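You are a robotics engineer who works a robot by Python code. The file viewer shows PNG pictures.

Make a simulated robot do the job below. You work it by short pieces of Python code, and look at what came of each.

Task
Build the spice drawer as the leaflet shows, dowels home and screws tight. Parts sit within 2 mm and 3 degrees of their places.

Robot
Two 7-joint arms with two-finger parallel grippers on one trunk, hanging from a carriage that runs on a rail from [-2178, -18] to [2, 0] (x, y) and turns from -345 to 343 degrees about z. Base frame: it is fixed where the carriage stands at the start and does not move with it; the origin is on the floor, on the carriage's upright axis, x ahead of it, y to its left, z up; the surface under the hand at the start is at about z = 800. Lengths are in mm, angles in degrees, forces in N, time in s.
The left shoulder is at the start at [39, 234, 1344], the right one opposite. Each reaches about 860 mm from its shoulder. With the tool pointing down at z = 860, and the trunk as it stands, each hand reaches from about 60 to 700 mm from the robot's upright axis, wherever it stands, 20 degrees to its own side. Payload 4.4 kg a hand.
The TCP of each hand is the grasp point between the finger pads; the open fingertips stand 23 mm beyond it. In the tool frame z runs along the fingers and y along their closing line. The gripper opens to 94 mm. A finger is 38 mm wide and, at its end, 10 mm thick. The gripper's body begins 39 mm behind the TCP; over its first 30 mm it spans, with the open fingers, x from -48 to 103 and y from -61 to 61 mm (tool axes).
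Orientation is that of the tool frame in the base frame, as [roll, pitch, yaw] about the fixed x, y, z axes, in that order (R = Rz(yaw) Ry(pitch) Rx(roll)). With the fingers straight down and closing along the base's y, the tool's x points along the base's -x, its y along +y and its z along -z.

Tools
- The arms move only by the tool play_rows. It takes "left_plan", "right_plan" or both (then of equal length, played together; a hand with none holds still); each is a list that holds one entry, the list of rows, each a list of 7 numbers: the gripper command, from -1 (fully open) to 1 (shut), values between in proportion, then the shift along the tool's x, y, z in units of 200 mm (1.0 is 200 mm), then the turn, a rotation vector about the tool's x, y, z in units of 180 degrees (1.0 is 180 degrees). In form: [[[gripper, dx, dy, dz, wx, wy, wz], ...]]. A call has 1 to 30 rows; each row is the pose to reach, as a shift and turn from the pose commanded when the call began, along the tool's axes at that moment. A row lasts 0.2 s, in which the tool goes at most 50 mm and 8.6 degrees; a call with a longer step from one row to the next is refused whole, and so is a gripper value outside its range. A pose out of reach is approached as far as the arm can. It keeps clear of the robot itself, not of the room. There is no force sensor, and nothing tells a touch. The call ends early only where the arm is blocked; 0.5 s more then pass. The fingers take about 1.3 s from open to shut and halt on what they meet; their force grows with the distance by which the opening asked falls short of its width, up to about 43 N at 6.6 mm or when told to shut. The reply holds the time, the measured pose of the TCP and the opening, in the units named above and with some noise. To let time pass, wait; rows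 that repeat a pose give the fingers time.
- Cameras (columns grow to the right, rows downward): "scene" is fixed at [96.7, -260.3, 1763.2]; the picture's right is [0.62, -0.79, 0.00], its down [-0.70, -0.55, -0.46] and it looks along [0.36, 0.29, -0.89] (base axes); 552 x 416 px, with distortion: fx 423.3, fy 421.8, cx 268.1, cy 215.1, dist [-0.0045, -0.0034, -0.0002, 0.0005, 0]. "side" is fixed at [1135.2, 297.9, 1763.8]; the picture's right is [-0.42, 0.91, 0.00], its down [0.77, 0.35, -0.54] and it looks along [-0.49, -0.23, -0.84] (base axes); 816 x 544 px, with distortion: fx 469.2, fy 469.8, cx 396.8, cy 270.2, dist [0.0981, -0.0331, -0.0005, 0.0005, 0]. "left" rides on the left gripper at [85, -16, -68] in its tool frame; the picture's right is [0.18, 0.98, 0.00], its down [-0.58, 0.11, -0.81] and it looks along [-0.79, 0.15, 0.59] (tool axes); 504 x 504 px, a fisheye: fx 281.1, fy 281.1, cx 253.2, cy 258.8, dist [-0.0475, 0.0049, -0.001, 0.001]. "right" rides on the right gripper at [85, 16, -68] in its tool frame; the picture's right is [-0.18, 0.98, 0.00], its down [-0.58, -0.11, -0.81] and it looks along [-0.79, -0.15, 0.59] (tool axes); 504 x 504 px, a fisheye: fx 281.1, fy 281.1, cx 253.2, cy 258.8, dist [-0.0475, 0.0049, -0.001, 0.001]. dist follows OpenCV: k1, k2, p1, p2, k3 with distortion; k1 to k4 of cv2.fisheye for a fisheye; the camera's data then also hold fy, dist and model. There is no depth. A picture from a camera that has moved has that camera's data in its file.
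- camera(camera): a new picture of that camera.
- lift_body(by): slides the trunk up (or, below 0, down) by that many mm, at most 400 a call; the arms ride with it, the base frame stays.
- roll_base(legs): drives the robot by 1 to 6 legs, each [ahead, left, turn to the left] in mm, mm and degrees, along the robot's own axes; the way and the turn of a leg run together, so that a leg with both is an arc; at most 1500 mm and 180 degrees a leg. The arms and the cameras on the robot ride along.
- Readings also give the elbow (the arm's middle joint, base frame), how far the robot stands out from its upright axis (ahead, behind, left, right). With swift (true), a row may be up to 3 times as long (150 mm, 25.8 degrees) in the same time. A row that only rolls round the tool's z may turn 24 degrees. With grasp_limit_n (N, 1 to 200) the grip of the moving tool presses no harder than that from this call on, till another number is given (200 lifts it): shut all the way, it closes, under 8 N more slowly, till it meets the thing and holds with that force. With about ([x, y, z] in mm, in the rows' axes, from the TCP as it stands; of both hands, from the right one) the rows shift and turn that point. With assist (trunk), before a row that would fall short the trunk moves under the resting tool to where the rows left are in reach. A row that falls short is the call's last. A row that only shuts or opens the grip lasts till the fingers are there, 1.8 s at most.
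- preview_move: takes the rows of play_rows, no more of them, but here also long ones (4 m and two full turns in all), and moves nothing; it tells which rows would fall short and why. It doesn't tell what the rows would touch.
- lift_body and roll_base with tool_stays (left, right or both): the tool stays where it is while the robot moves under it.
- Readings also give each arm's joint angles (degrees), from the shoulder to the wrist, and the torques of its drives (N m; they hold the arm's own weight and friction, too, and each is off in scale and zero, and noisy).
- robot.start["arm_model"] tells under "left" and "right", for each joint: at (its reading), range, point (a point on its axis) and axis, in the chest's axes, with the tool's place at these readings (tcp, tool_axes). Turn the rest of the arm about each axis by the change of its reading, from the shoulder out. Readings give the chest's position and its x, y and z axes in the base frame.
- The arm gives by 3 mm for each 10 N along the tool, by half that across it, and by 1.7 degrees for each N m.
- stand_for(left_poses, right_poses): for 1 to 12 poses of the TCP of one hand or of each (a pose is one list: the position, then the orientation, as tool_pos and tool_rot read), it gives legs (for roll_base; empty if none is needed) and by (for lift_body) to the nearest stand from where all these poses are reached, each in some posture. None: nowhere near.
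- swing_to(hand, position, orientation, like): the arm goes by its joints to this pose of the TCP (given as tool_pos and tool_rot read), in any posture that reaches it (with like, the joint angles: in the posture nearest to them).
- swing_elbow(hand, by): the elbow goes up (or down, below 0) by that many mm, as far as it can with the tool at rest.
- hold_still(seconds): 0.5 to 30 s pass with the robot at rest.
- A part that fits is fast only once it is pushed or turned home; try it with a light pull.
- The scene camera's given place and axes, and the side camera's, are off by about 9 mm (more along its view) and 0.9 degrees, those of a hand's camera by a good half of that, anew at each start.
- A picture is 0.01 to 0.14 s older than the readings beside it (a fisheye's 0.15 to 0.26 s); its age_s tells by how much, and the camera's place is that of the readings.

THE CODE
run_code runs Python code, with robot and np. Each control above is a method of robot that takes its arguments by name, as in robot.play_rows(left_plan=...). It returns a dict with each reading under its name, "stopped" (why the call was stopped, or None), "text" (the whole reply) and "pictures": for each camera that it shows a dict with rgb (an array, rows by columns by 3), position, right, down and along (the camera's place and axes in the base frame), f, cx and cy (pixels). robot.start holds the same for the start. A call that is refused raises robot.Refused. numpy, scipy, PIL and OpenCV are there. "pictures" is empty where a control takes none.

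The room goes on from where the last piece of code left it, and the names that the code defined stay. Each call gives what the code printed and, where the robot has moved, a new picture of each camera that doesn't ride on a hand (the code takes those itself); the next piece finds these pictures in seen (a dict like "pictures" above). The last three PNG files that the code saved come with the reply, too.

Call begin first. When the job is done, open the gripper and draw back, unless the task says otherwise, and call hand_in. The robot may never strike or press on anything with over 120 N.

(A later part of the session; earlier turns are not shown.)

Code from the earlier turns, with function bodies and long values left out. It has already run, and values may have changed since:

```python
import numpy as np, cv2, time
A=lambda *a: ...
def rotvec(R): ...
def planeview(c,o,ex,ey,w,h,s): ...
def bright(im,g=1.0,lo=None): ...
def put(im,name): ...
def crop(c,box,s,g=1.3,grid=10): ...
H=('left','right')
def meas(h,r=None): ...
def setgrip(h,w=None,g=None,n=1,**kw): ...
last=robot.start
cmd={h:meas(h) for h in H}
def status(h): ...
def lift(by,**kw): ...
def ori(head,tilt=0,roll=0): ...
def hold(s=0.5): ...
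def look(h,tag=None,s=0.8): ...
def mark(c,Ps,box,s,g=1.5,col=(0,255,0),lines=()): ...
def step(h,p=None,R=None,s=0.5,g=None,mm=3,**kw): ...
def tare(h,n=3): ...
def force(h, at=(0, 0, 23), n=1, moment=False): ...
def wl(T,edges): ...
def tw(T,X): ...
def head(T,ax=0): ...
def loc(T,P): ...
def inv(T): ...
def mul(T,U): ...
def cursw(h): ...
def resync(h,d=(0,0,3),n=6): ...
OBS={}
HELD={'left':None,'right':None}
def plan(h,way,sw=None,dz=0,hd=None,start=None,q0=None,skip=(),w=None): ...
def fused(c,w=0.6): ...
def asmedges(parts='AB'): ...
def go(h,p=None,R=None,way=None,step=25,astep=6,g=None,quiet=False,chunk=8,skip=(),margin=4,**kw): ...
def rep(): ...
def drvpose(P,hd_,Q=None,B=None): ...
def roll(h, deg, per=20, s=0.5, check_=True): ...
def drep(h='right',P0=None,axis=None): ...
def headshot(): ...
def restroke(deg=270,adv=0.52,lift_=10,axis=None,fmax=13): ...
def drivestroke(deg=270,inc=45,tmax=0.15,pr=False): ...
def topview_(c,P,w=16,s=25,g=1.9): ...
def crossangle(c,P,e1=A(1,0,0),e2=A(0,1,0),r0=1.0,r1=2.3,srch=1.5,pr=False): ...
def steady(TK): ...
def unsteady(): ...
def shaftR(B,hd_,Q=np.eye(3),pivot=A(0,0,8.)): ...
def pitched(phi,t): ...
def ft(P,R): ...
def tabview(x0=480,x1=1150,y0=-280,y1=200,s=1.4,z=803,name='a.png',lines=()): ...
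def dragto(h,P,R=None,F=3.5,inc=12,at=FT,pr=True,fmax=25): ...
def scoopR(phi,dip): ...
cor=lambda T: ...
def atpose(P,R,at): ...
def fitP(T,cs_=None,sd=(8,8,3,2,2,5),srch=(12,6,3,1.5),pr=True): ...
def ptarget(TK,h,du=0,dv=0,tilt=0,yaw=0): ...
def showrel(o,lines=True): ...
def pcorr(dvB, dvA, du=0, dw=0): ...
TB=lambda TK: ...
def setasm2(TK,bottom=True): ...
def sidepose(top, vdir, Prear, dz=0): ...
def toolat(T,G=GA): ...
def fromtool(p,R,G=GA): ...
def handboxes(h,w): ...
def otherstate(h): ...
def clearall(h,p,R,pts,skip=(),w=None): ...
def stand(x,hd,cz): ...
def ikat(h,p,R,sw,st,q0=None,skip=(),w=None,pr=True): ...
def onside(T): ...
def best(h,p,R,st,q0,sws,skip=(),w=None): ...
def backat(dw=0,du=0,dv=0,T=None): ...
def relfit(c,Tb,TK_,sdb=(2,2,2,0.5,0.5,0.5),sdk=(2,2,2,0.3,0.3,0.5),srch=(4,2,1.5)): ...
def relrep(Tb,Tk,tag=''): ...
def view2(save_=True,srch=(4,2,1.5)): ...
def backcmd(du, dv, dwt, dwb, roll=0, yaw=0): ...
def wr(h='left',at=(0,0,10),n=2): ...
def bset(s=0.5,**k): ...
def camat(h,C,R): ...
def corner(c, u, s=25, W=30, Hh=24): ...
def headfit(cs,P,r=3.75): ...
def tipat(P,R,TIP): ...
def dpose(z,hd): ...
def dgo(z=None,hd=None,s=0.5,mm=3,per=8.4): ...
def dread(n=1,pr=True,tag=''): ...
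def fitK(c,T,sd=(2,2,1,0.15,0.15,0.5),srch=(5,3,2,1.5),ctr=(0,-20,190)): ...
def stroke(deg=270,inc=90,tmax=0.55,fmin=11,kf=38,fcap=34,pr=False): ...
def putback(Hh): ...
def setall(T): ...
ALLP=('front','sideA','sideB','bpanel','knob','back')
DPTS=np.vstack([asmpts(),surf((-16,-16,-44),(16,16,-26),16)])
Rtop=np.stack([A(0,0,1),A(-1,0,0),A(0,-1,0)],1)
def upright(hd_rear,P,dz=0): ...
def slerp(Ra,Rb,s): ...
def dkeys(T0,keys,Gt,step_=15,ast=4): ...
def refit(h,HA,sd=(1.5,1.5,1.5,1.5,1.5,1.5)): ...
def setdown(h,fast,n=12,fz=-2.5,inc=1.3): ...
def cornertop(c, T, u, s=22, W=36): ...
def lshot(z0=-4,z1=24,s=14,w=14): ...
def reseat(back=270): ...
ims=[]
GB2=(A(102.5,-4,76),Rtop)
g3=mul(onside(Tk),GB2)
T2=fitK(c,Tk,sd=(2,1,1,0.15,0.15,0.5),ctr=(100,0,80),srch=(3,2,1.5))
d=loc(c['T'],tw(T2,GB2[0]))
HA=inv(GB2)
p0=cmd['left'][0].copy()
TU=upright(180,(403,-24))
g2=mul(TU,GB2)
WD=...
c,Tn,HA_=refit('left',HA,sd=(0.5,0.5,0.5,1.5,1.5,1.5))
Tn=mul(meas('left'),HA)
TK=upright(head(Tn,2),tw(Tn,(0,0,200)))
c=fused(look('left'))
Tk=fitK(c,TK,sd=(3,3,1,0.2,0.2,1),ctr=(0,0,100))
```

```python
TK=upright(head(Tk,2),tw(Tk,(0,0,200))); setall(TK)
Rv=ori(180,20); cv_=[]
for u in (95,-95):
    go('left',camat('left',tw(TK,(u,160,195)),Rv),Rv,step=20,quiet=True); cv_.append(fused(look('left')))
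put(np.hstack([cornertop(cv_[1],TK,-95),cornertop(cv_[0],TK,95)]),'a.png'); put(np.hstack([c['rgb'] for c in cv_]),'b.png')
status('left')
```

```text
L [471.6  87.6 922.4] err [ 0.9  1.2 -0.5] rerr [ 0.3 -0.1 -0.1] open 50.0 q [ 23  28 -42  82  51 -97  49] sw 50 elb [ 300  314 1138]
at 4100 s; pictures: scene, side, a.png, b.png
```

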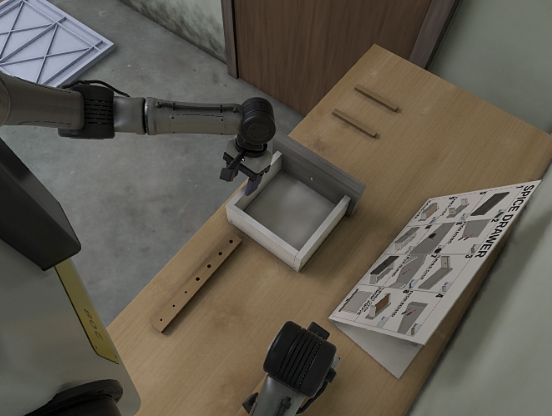

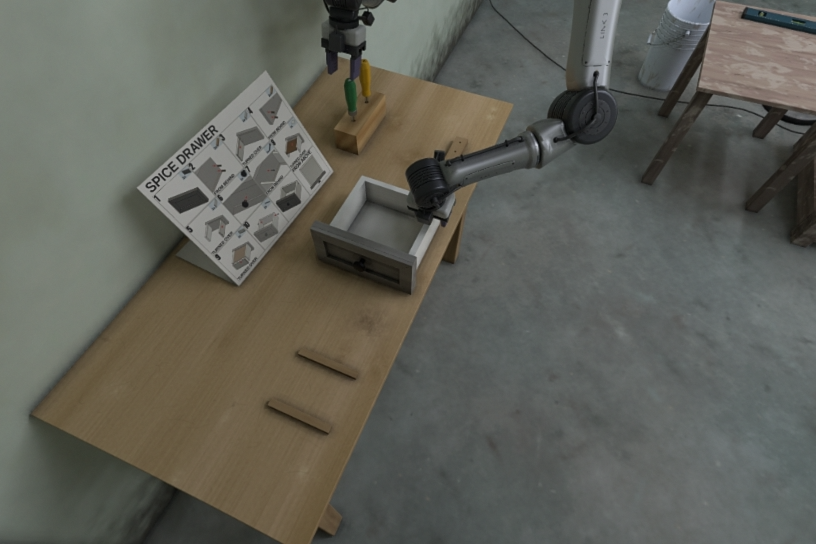

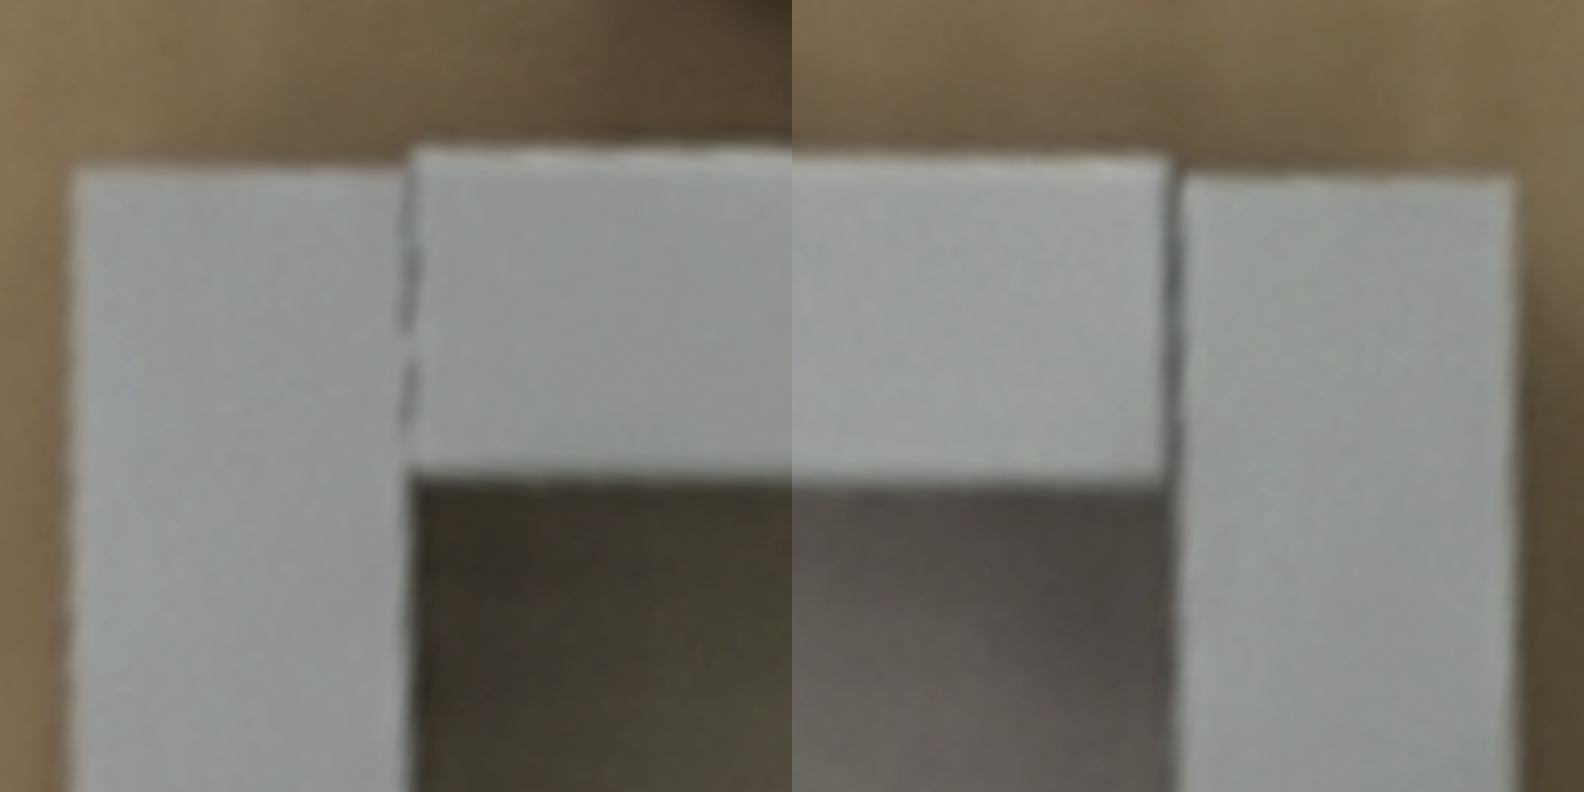

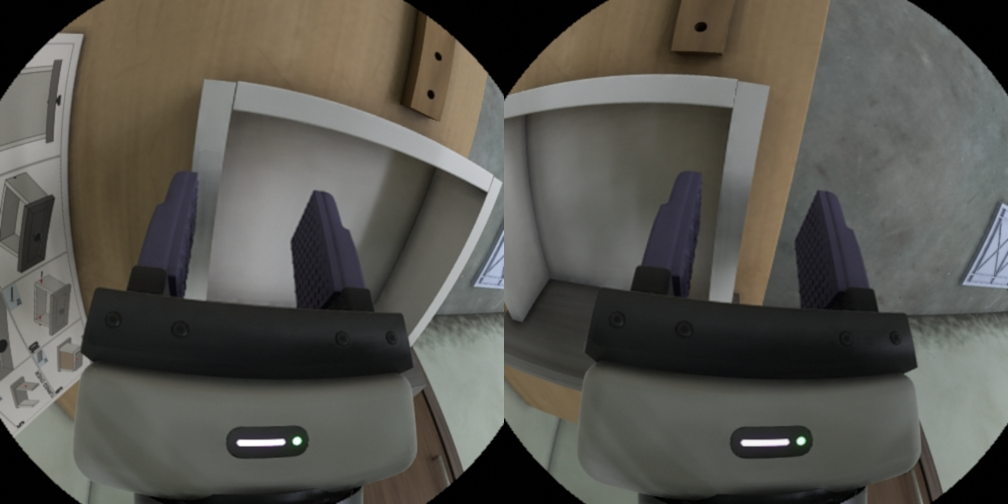

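```python
cf_=[]
go('left',cmd['left'][0]+A(0,0,45),step=15,quiet=True)
Rv=ori(180,12)
for u in (-95,0,95):
    P=camat('left',tw(TK,(u,215,28)),Rv); print(P)
    try:
        go('left',P,Rv,step=20,quiet=True); cf_.append(fused(look('left')))
    except Exception as e:
        print('skip',e); break
def fronttop(c,T,u,s=16,W=44):
    return bright(planeview(c,tw(T,(u-W/2,22,30)),T[1][:,0],-T[1][:,2],W,W,s),1.3)
put(np.hstack([c['rgb'] for c in cf_]),'b.png')
if len(cf_)==3: put(np.hstack([fronttop(cf_[0],TK,-102),fronttop(cf_[2],TK,102)]),'a.png')
status('left')
```

```text
[651.03  86.66 987.44]
[651.18  -8.34 987.44]
[ 651.32 -103.34  987.44]
PREVIEW left hand would fall short: row 3, 4, 5 (row 3: the arm is stretched; short by 4.0 mm and 0.0 degrees; the last pose is in reach with the trunk moved by -50.0 mm; with assist the robot looks for a place from which the rows are in reach)
skip preview
L [651.6  -8.3 985.6] err [ 0.4  0.  -1.8] rerr [ 0.2  0.2 -0.1] open 50.0 q [ 52   9 -43  36  45 -90  33] sw 42 elb [ 413  149 1229]
at 4107 s; pictures: scene, side, b.png
```

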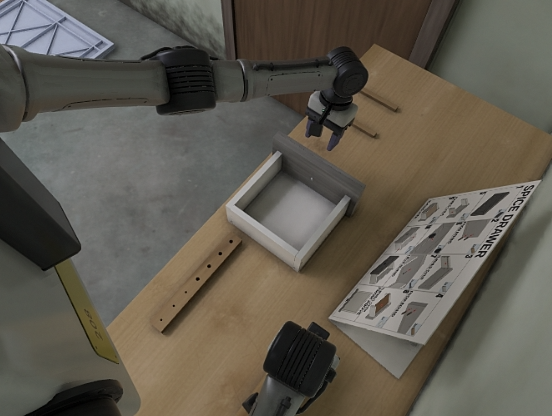

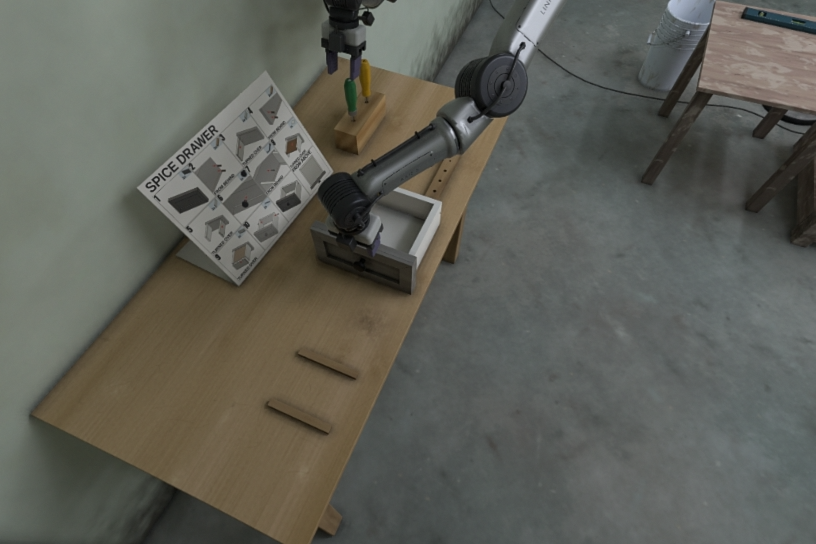

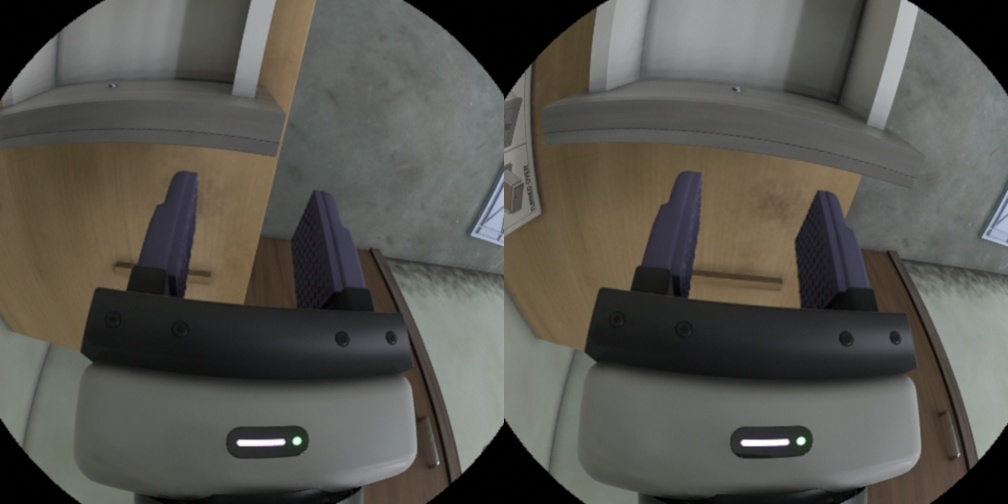

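```python
put(np.hstack([fronttop(cf_[0],TK,-102),fronttop(cf_[1],TK,102)]),'a.png')
put(np.hstack([crop(cf_[0],(215,55,295,135),8,1.5),crop(cf_[1],(65,55,145,135),8,1.5)]),'b.png')
import glob,os
fs=sorted(glob.glob('/workdir/runs/start0/*')); print([os.path.basename(f) for f in fs if not f.endswith('.npz')][:80])
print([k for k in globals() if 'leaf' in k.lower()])
```

```text
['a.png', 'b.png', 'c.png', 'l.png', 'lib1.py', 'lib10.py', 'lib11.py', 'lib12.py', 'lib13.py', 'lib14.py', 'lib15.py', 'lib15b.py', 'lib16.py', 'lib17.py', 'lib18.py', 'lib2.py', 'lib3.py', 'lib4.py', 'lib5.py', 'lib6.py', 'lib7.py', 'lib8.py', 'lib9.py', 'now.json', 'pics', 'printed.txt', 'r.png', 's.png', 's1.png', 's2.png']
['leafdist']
at 4107 s; pictures: a.png, b.png
```

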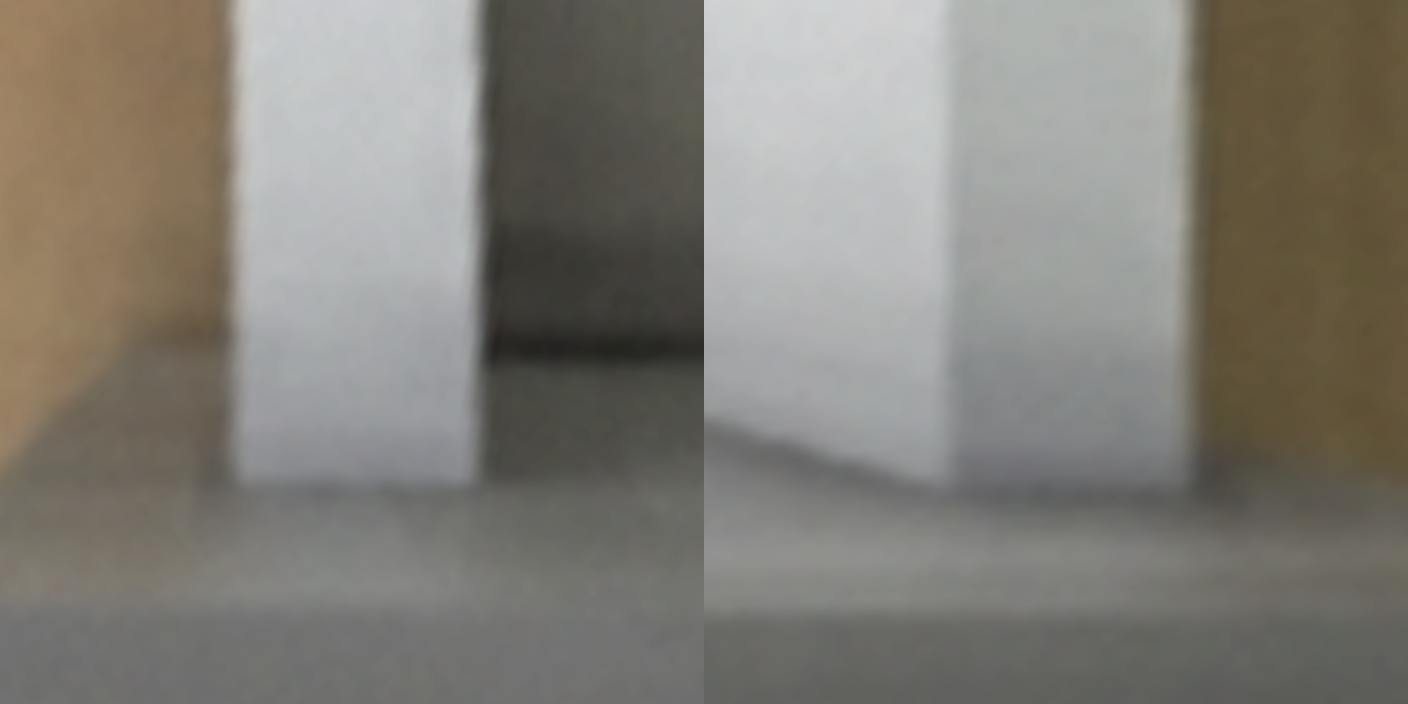

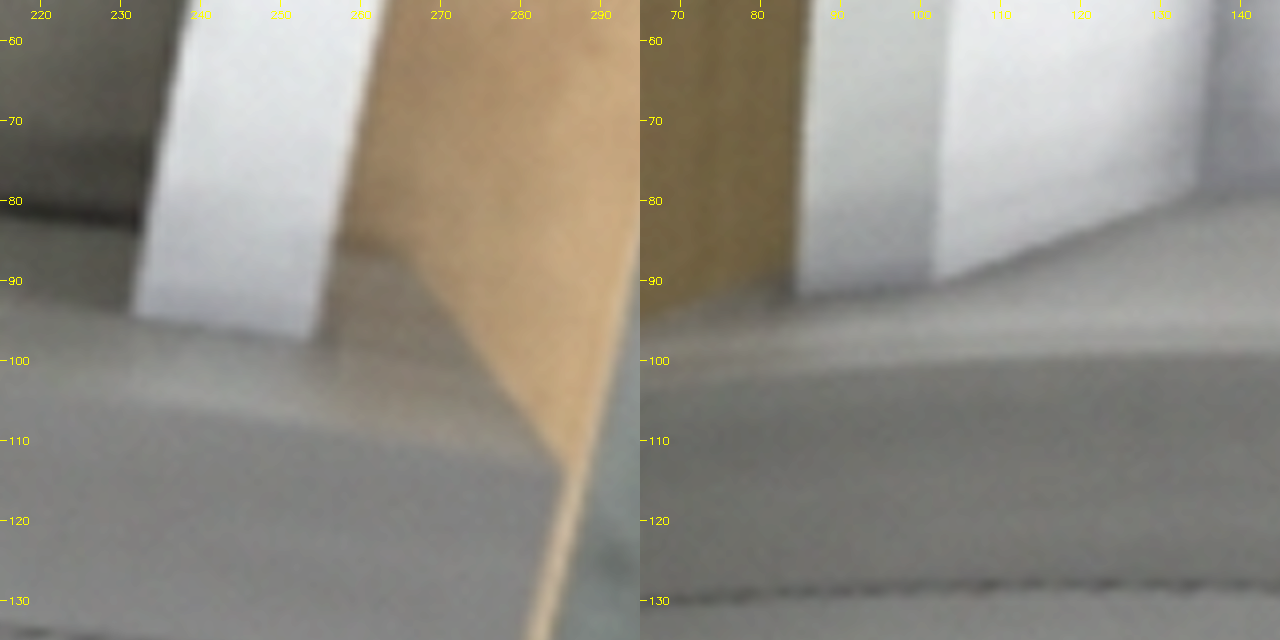

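```python
cg=[]
for u,Rv in ((-70,ori(180,8)),(30,ori(215,5))):
    P=camat('left',tw(TK,(u,200,1.0)),Rv); print(P)
    ikat('left',P,Rv,cursw('left'))
    try:
        go('left',P,Rv,step=15,quiet=True); cg.append(fused(look('left')))
    except Exception as e:
        print('skip',e); break
ims=[]
for c in cg:
    ims.append(np.hstack([bright(planeview(c,tw(TK,(u-22,22,12)),TK[1][:,0],-TK[1][:,2],44,24,16),1.3) for u in (-102,102)]))
put(np.vstack(ims),'a.png'); put(np.hstack([c['rgb'] for c in cg]),'b.png')
```

```text
[684.2   61.7  977.88]
Traceback (most recent call last):
  File "code352", line 4, in <module>
    ikat('left',P,Rv,cursw('left'))
    ~~~~^^^^^^^^^^^^^^^^^^^^^^^^^^^
TypeError: ikat() missing 1 required positional argument: 'st'
at 4107 s; pictures: none, as the robot has not moved
```

```python
cg=[]
for u,Rv in ((-70,ori(180,8)),(30,ori(130,5))):
    P=camat('left',tw(TK,(u,200,1.0)),Rv); print(P)
    try:
        go('left',P,Rv,step=15,quiet=True); cg.append(fused(look('left'))); status('left')
    except Exception as e:
        print('skip',e); break
ims=[]
for c in cg:
    ims.append(np.hstack([bright(planeview(c,tw(TK,(u-22,22,12)),TK[1][:,0],-TK[1][:,2],44,24,16),1.3) for u in (-102,102)]))
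put(np.vstack(ims),'a.png'); put(np.hstack([c['rgb'] for c in cg]),'b.png')
```

```text
[684.2   61.7  977.88]
L [685.4  61.5 977.6] err [ 1.2 -0.2 -0.3] rerr [ 0.1  0.2 -0.1] open 50.0 q [ 52  14 -42  33  44 -84  26] sw 45 elb [ 420  182 1231]
[ 670.37 -109.31  982.23]
PREVIEW left hand would fall short: row 7, 8, 9, 10, 11, 12 (row 7: the arm is stretched; short by 6.0 mm and 2.0 degrees; the last pose is in reach with the trunk moved by -100.0 mm; with assist the robot looks for a place from which the rows are in reach)
skip preview
at 4109 s; pictures: scene, side, a.png, b.png
```

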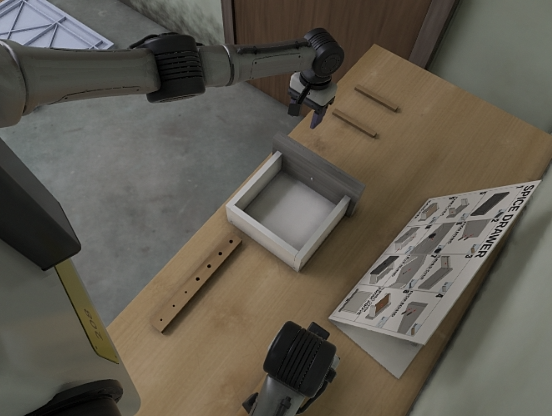

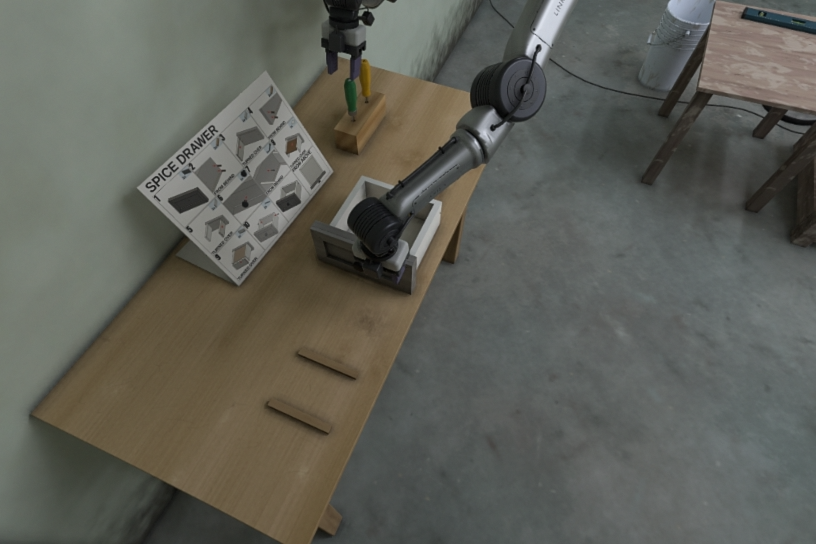

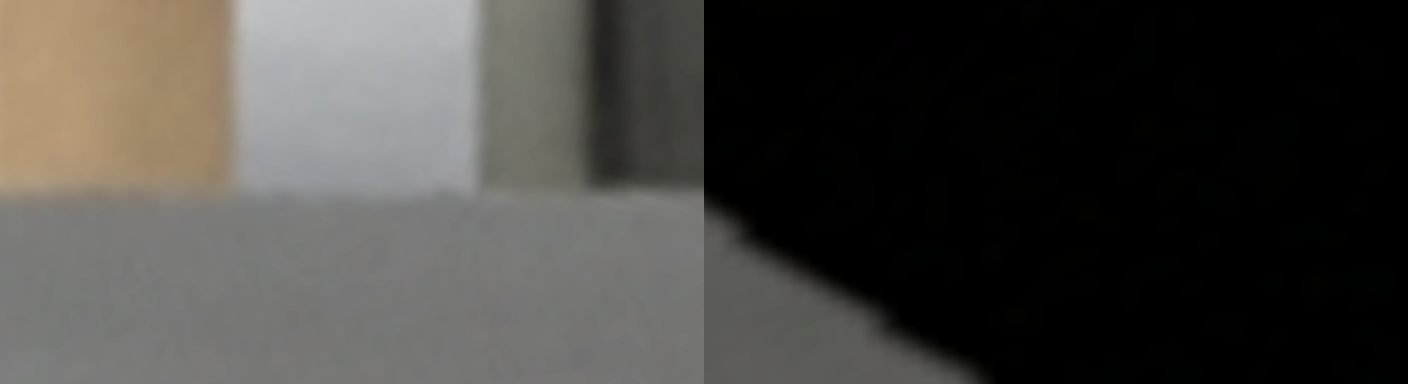

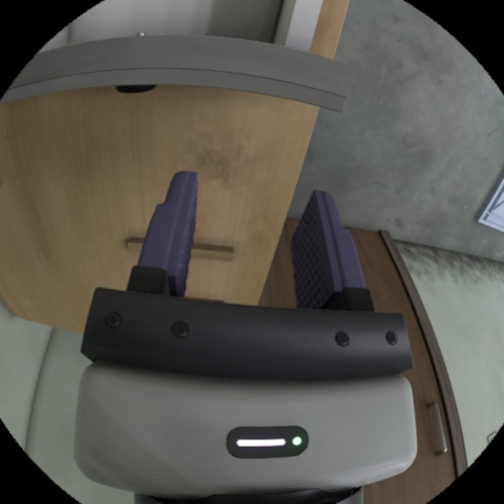

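```python
Rv=ori(265,12); P=camat('left',tw(TK,(125,200,1.5)),Rv); print(P)
go('left',A(620,10,990),ori(225,10),step=15,quiet=True)
go('left',P,Rv,step=15); c=fused(look('left'))
put(np.hstack([bright(planeview(c,tw(TK,(u-22,22,12)),TK[1][:,0],-TK[1][:,2],44,24,16),1.3) for u in (-102,102)]),'a.png'); put(cv2.resize(c['rgb'],None,fx=2,fy=2,interpolation=cv2.INTER_CUBIC),'b.png')
```

```text
[593.78 -73.22 972.44]
L [595.7 -72.2 971.1] err [ 1.9  1.  -1.3] rerr [ 0.2 -0.2  0.3] open 50.0 q [ 35   6 -29  63  31 -85 125] sw 25 elb [ 340  159 1148]
at 4114 s; pictures: scene, side, a.png, b.png
```

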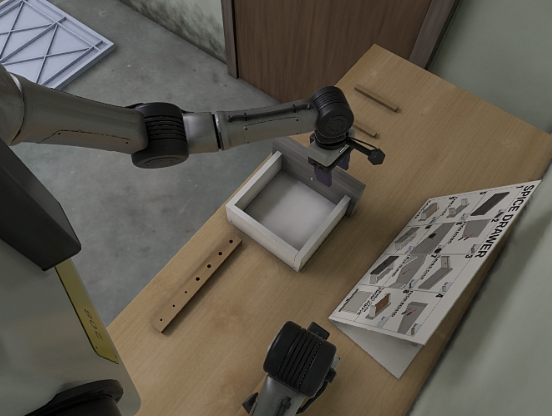

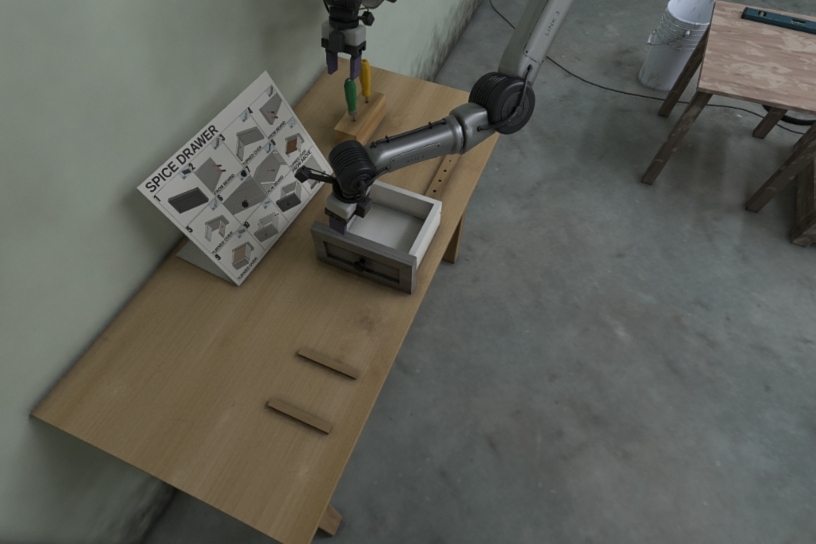

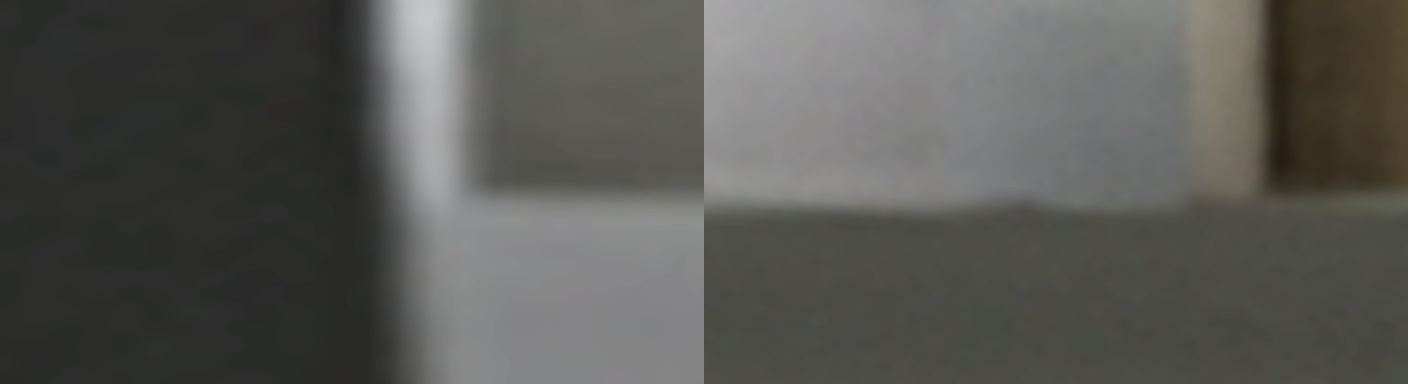

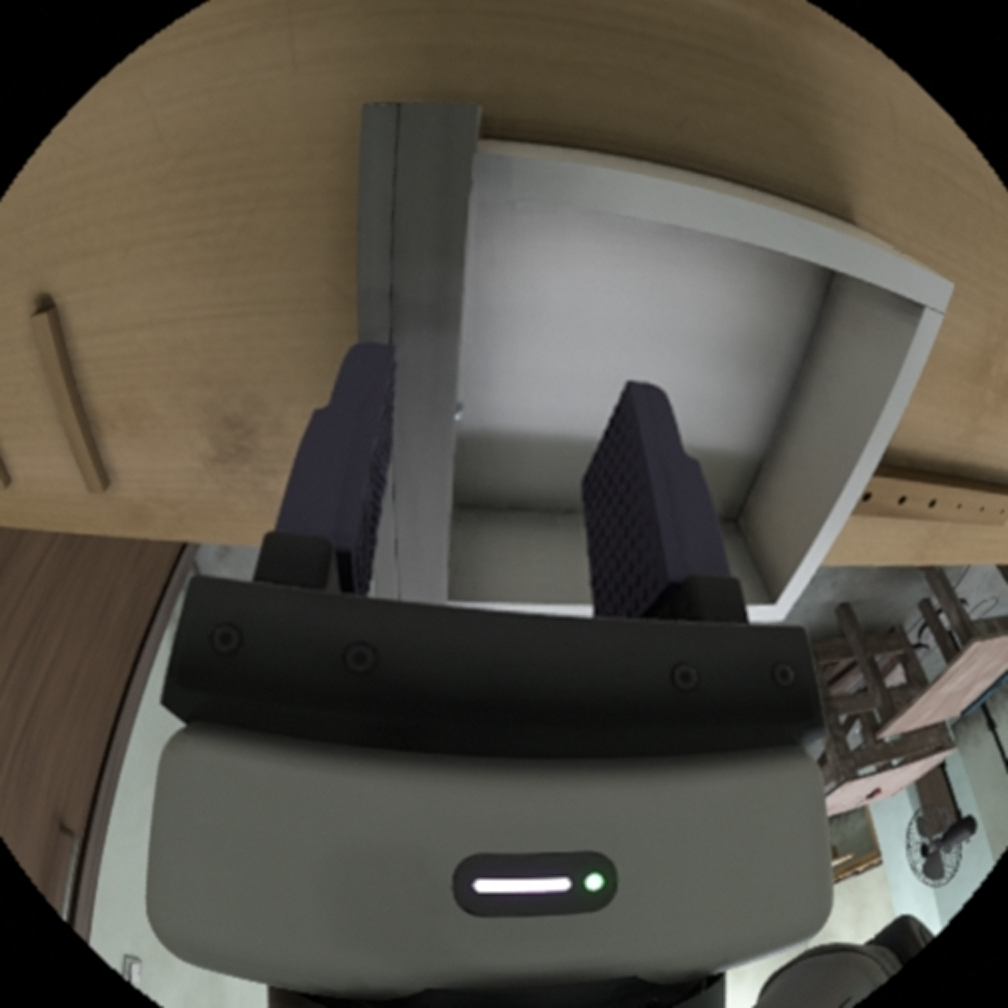

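```python
go('left',A(560,-30,1020),ori(180,0),step=15,quiet=True)
go('left',A(530,-150,1000),ori(85,-5),step=15)
c=fused(look('left')); put(cv2.resize(bright(c['rgb'],1.1),None,fx=2.6,fy=2.6,interpolation=cv2.INTER_CUBIC),'a.png')
```

```text
L [ 529.4 -149.6  999.1] err [-0.6  0.4 -0.9] rerr [ 0.2 -0.  -0.2] open 50.0 q [ 50  11 -70  68  52 -81 -25] sw 59 elb [ 400  159 1207]
at 4123 s; pictures: scene, side, a.png
```

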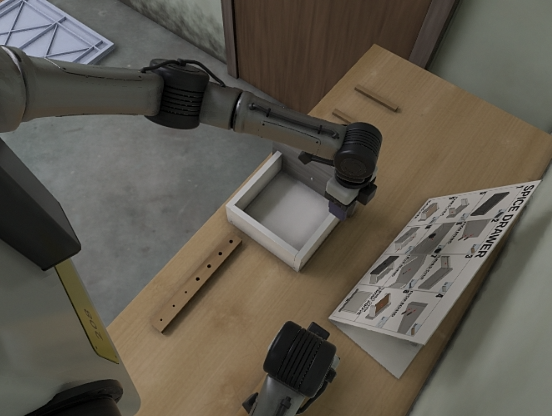

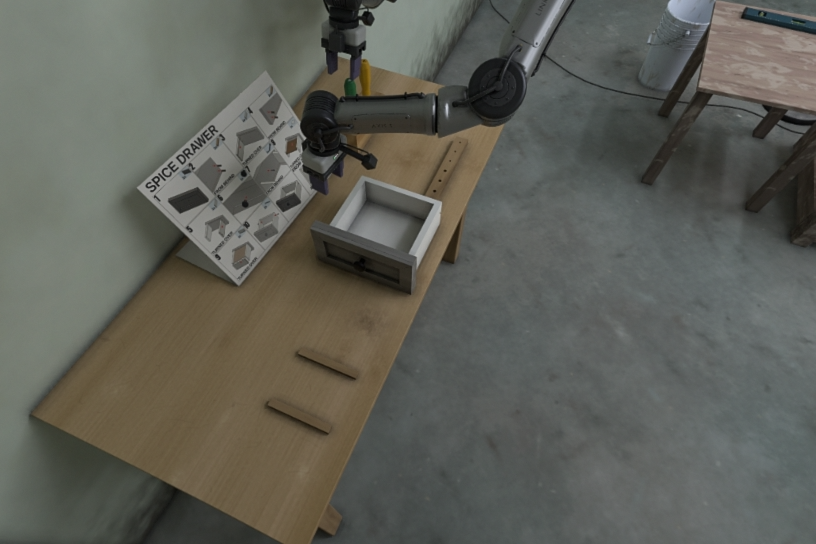

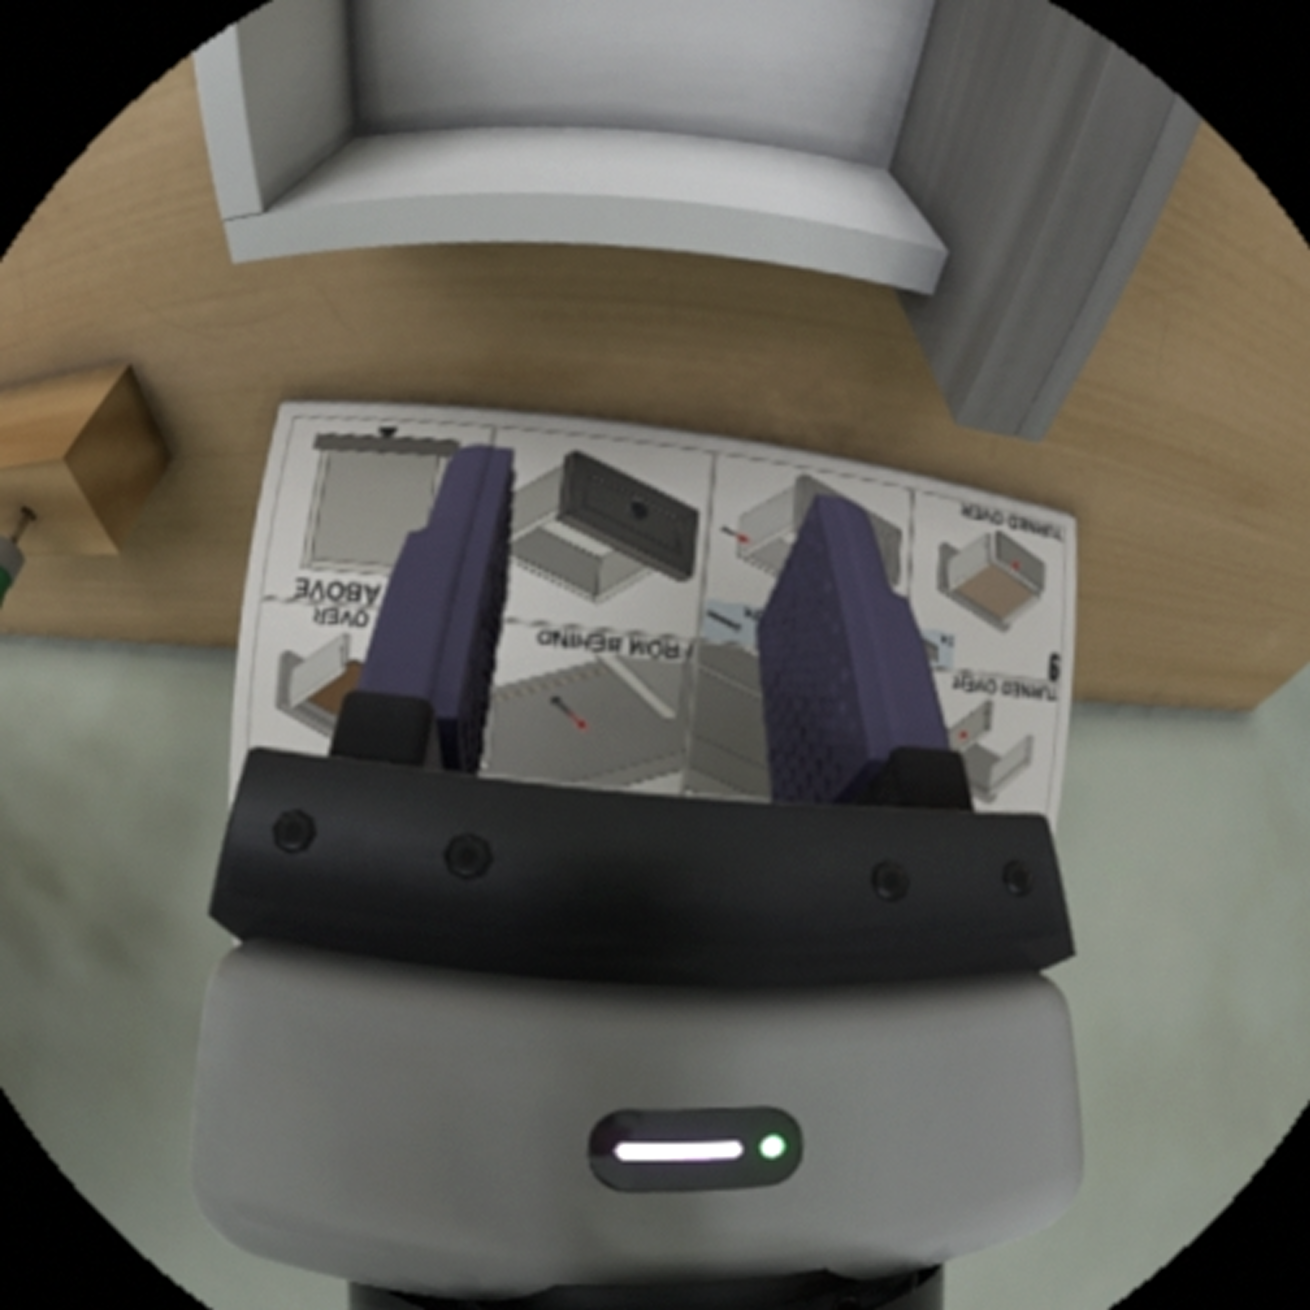

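```python
go('left',A(470,40,1040),ori(130,0),step=18,quiet=True)
go('left',A(400,230,1040),ori(180,0),step=18)
lift(110)
for h in H: resync(h,n=2)
for h in H: setgrip(h,g=-1)
hold(2)
s0=robot.start['pictures']['side']['rgb']; s1=robot.camera(camera='side')['pictures']['side']['rgb']
f=lambda im: cv2.resize(bright(im[30:460,120:540],1.1),None,fx=2,fy=2,interpolation=cv2.INTER_CUBIC)
put(np.hstack([f(s0),f(s1)]),'a.png')
status('left'); status('right')
```

```text
L [ 400.3  231.  1038.9] err [ 0.3  1.  -1.1] rerr [ 0.  -0.1  0.2] open 50.0 q [ 10  67 -44 126  52 -79  68] sw 87 elb [ 258  513 1280]
L [ 400.4  231.3 1148.9] err [ 0.4  1.3 -1.1] rerr [ 0.  -0.1  0.1] open 50.0 q [ 11  68 -45 126  52 -79  69] sw 88 elb [ 260  517 1390]
R [ 225.  -260.2 1152.1] err [ 0.4  1.1 -0.4] rerr [-0.1 -0.  -0. ] open 49.8 q [ -13   16  -19  136    9 -104    7] sw 15 elb [-112 -303 1186]
resync [ 0.02  1.45 -0.86  0.   -0.19  0.15] [0.2  0.18 0.37]
resync [ 0.28  0.1  -0.01  0.02  0.01  0.02] [0.1  0.7  0.58]
L [ 400.1  230.3 1148.6] err [ 0.1 -1.2 -0.5] rerr [-0.   0.1 -0. ] open 94.2 q [ 11  68 -45 126  52 -79  69] sw 87 elb [ 257  514 1388]
R [ 225.1 -259.7 1153.2] err [0.2 1.5 0.7] rerr [ 0. -0. -0.] open 93.4 q [ -13   16  -19  136    9 -104    7] sw 15 elb [-114 -308 1184]
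L [ 400.1  230.3 1148.7] err [ 0.1 -1.2 -0.4] rerr [-0.   0.1 -0. ] open 94.2 q [ 11  68 -45 126  52 -79  69] sw 87 elb [ 257  514 1388]
R [ 225.1 -259.8 1153.2] err [0.2 1.4 0.7] rerr [ 0. -0. -0.] open 93.4 q [ -13   16  -19  136    9 -104    7] sw 15 elb [-114 -308 1184]
at 4139 s; pictures: scene, side, a.png
```

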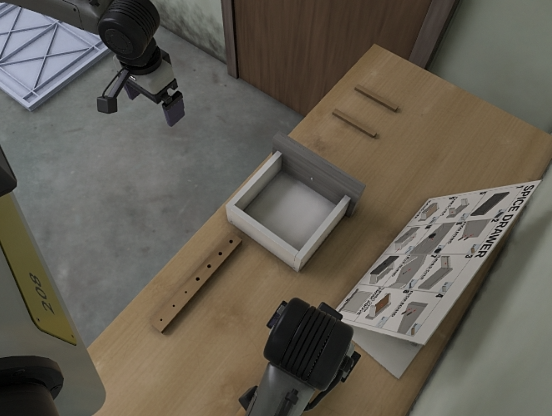

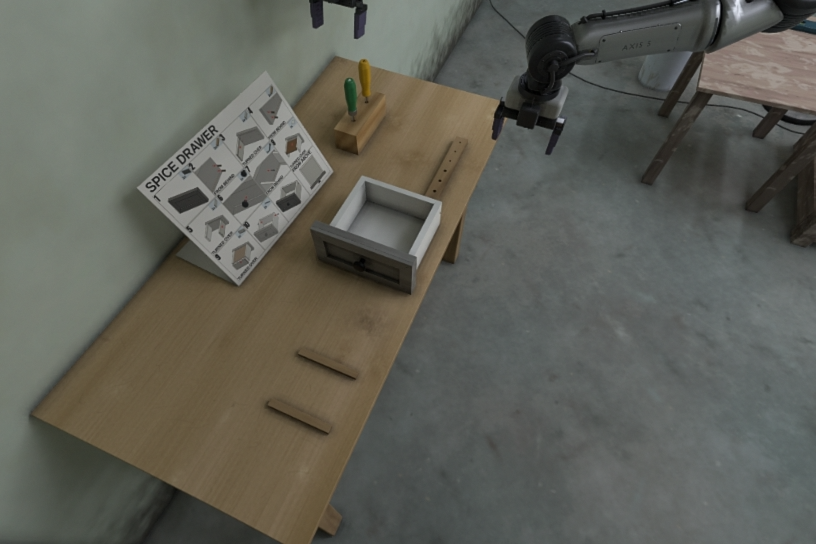

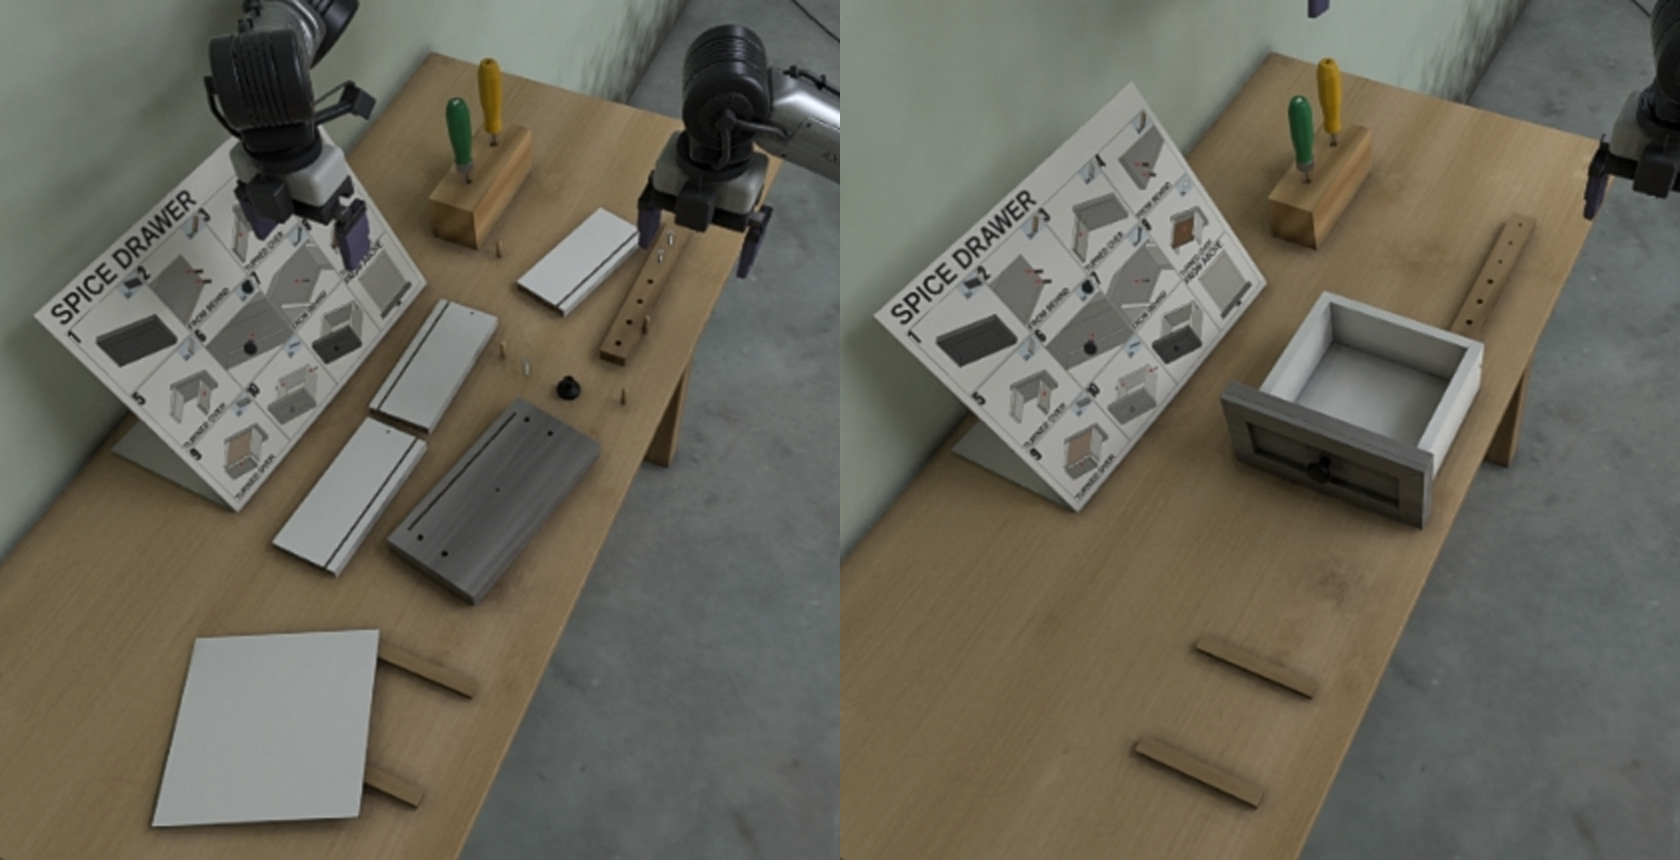

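Request:
hand_in()

```text
Handed in.
```

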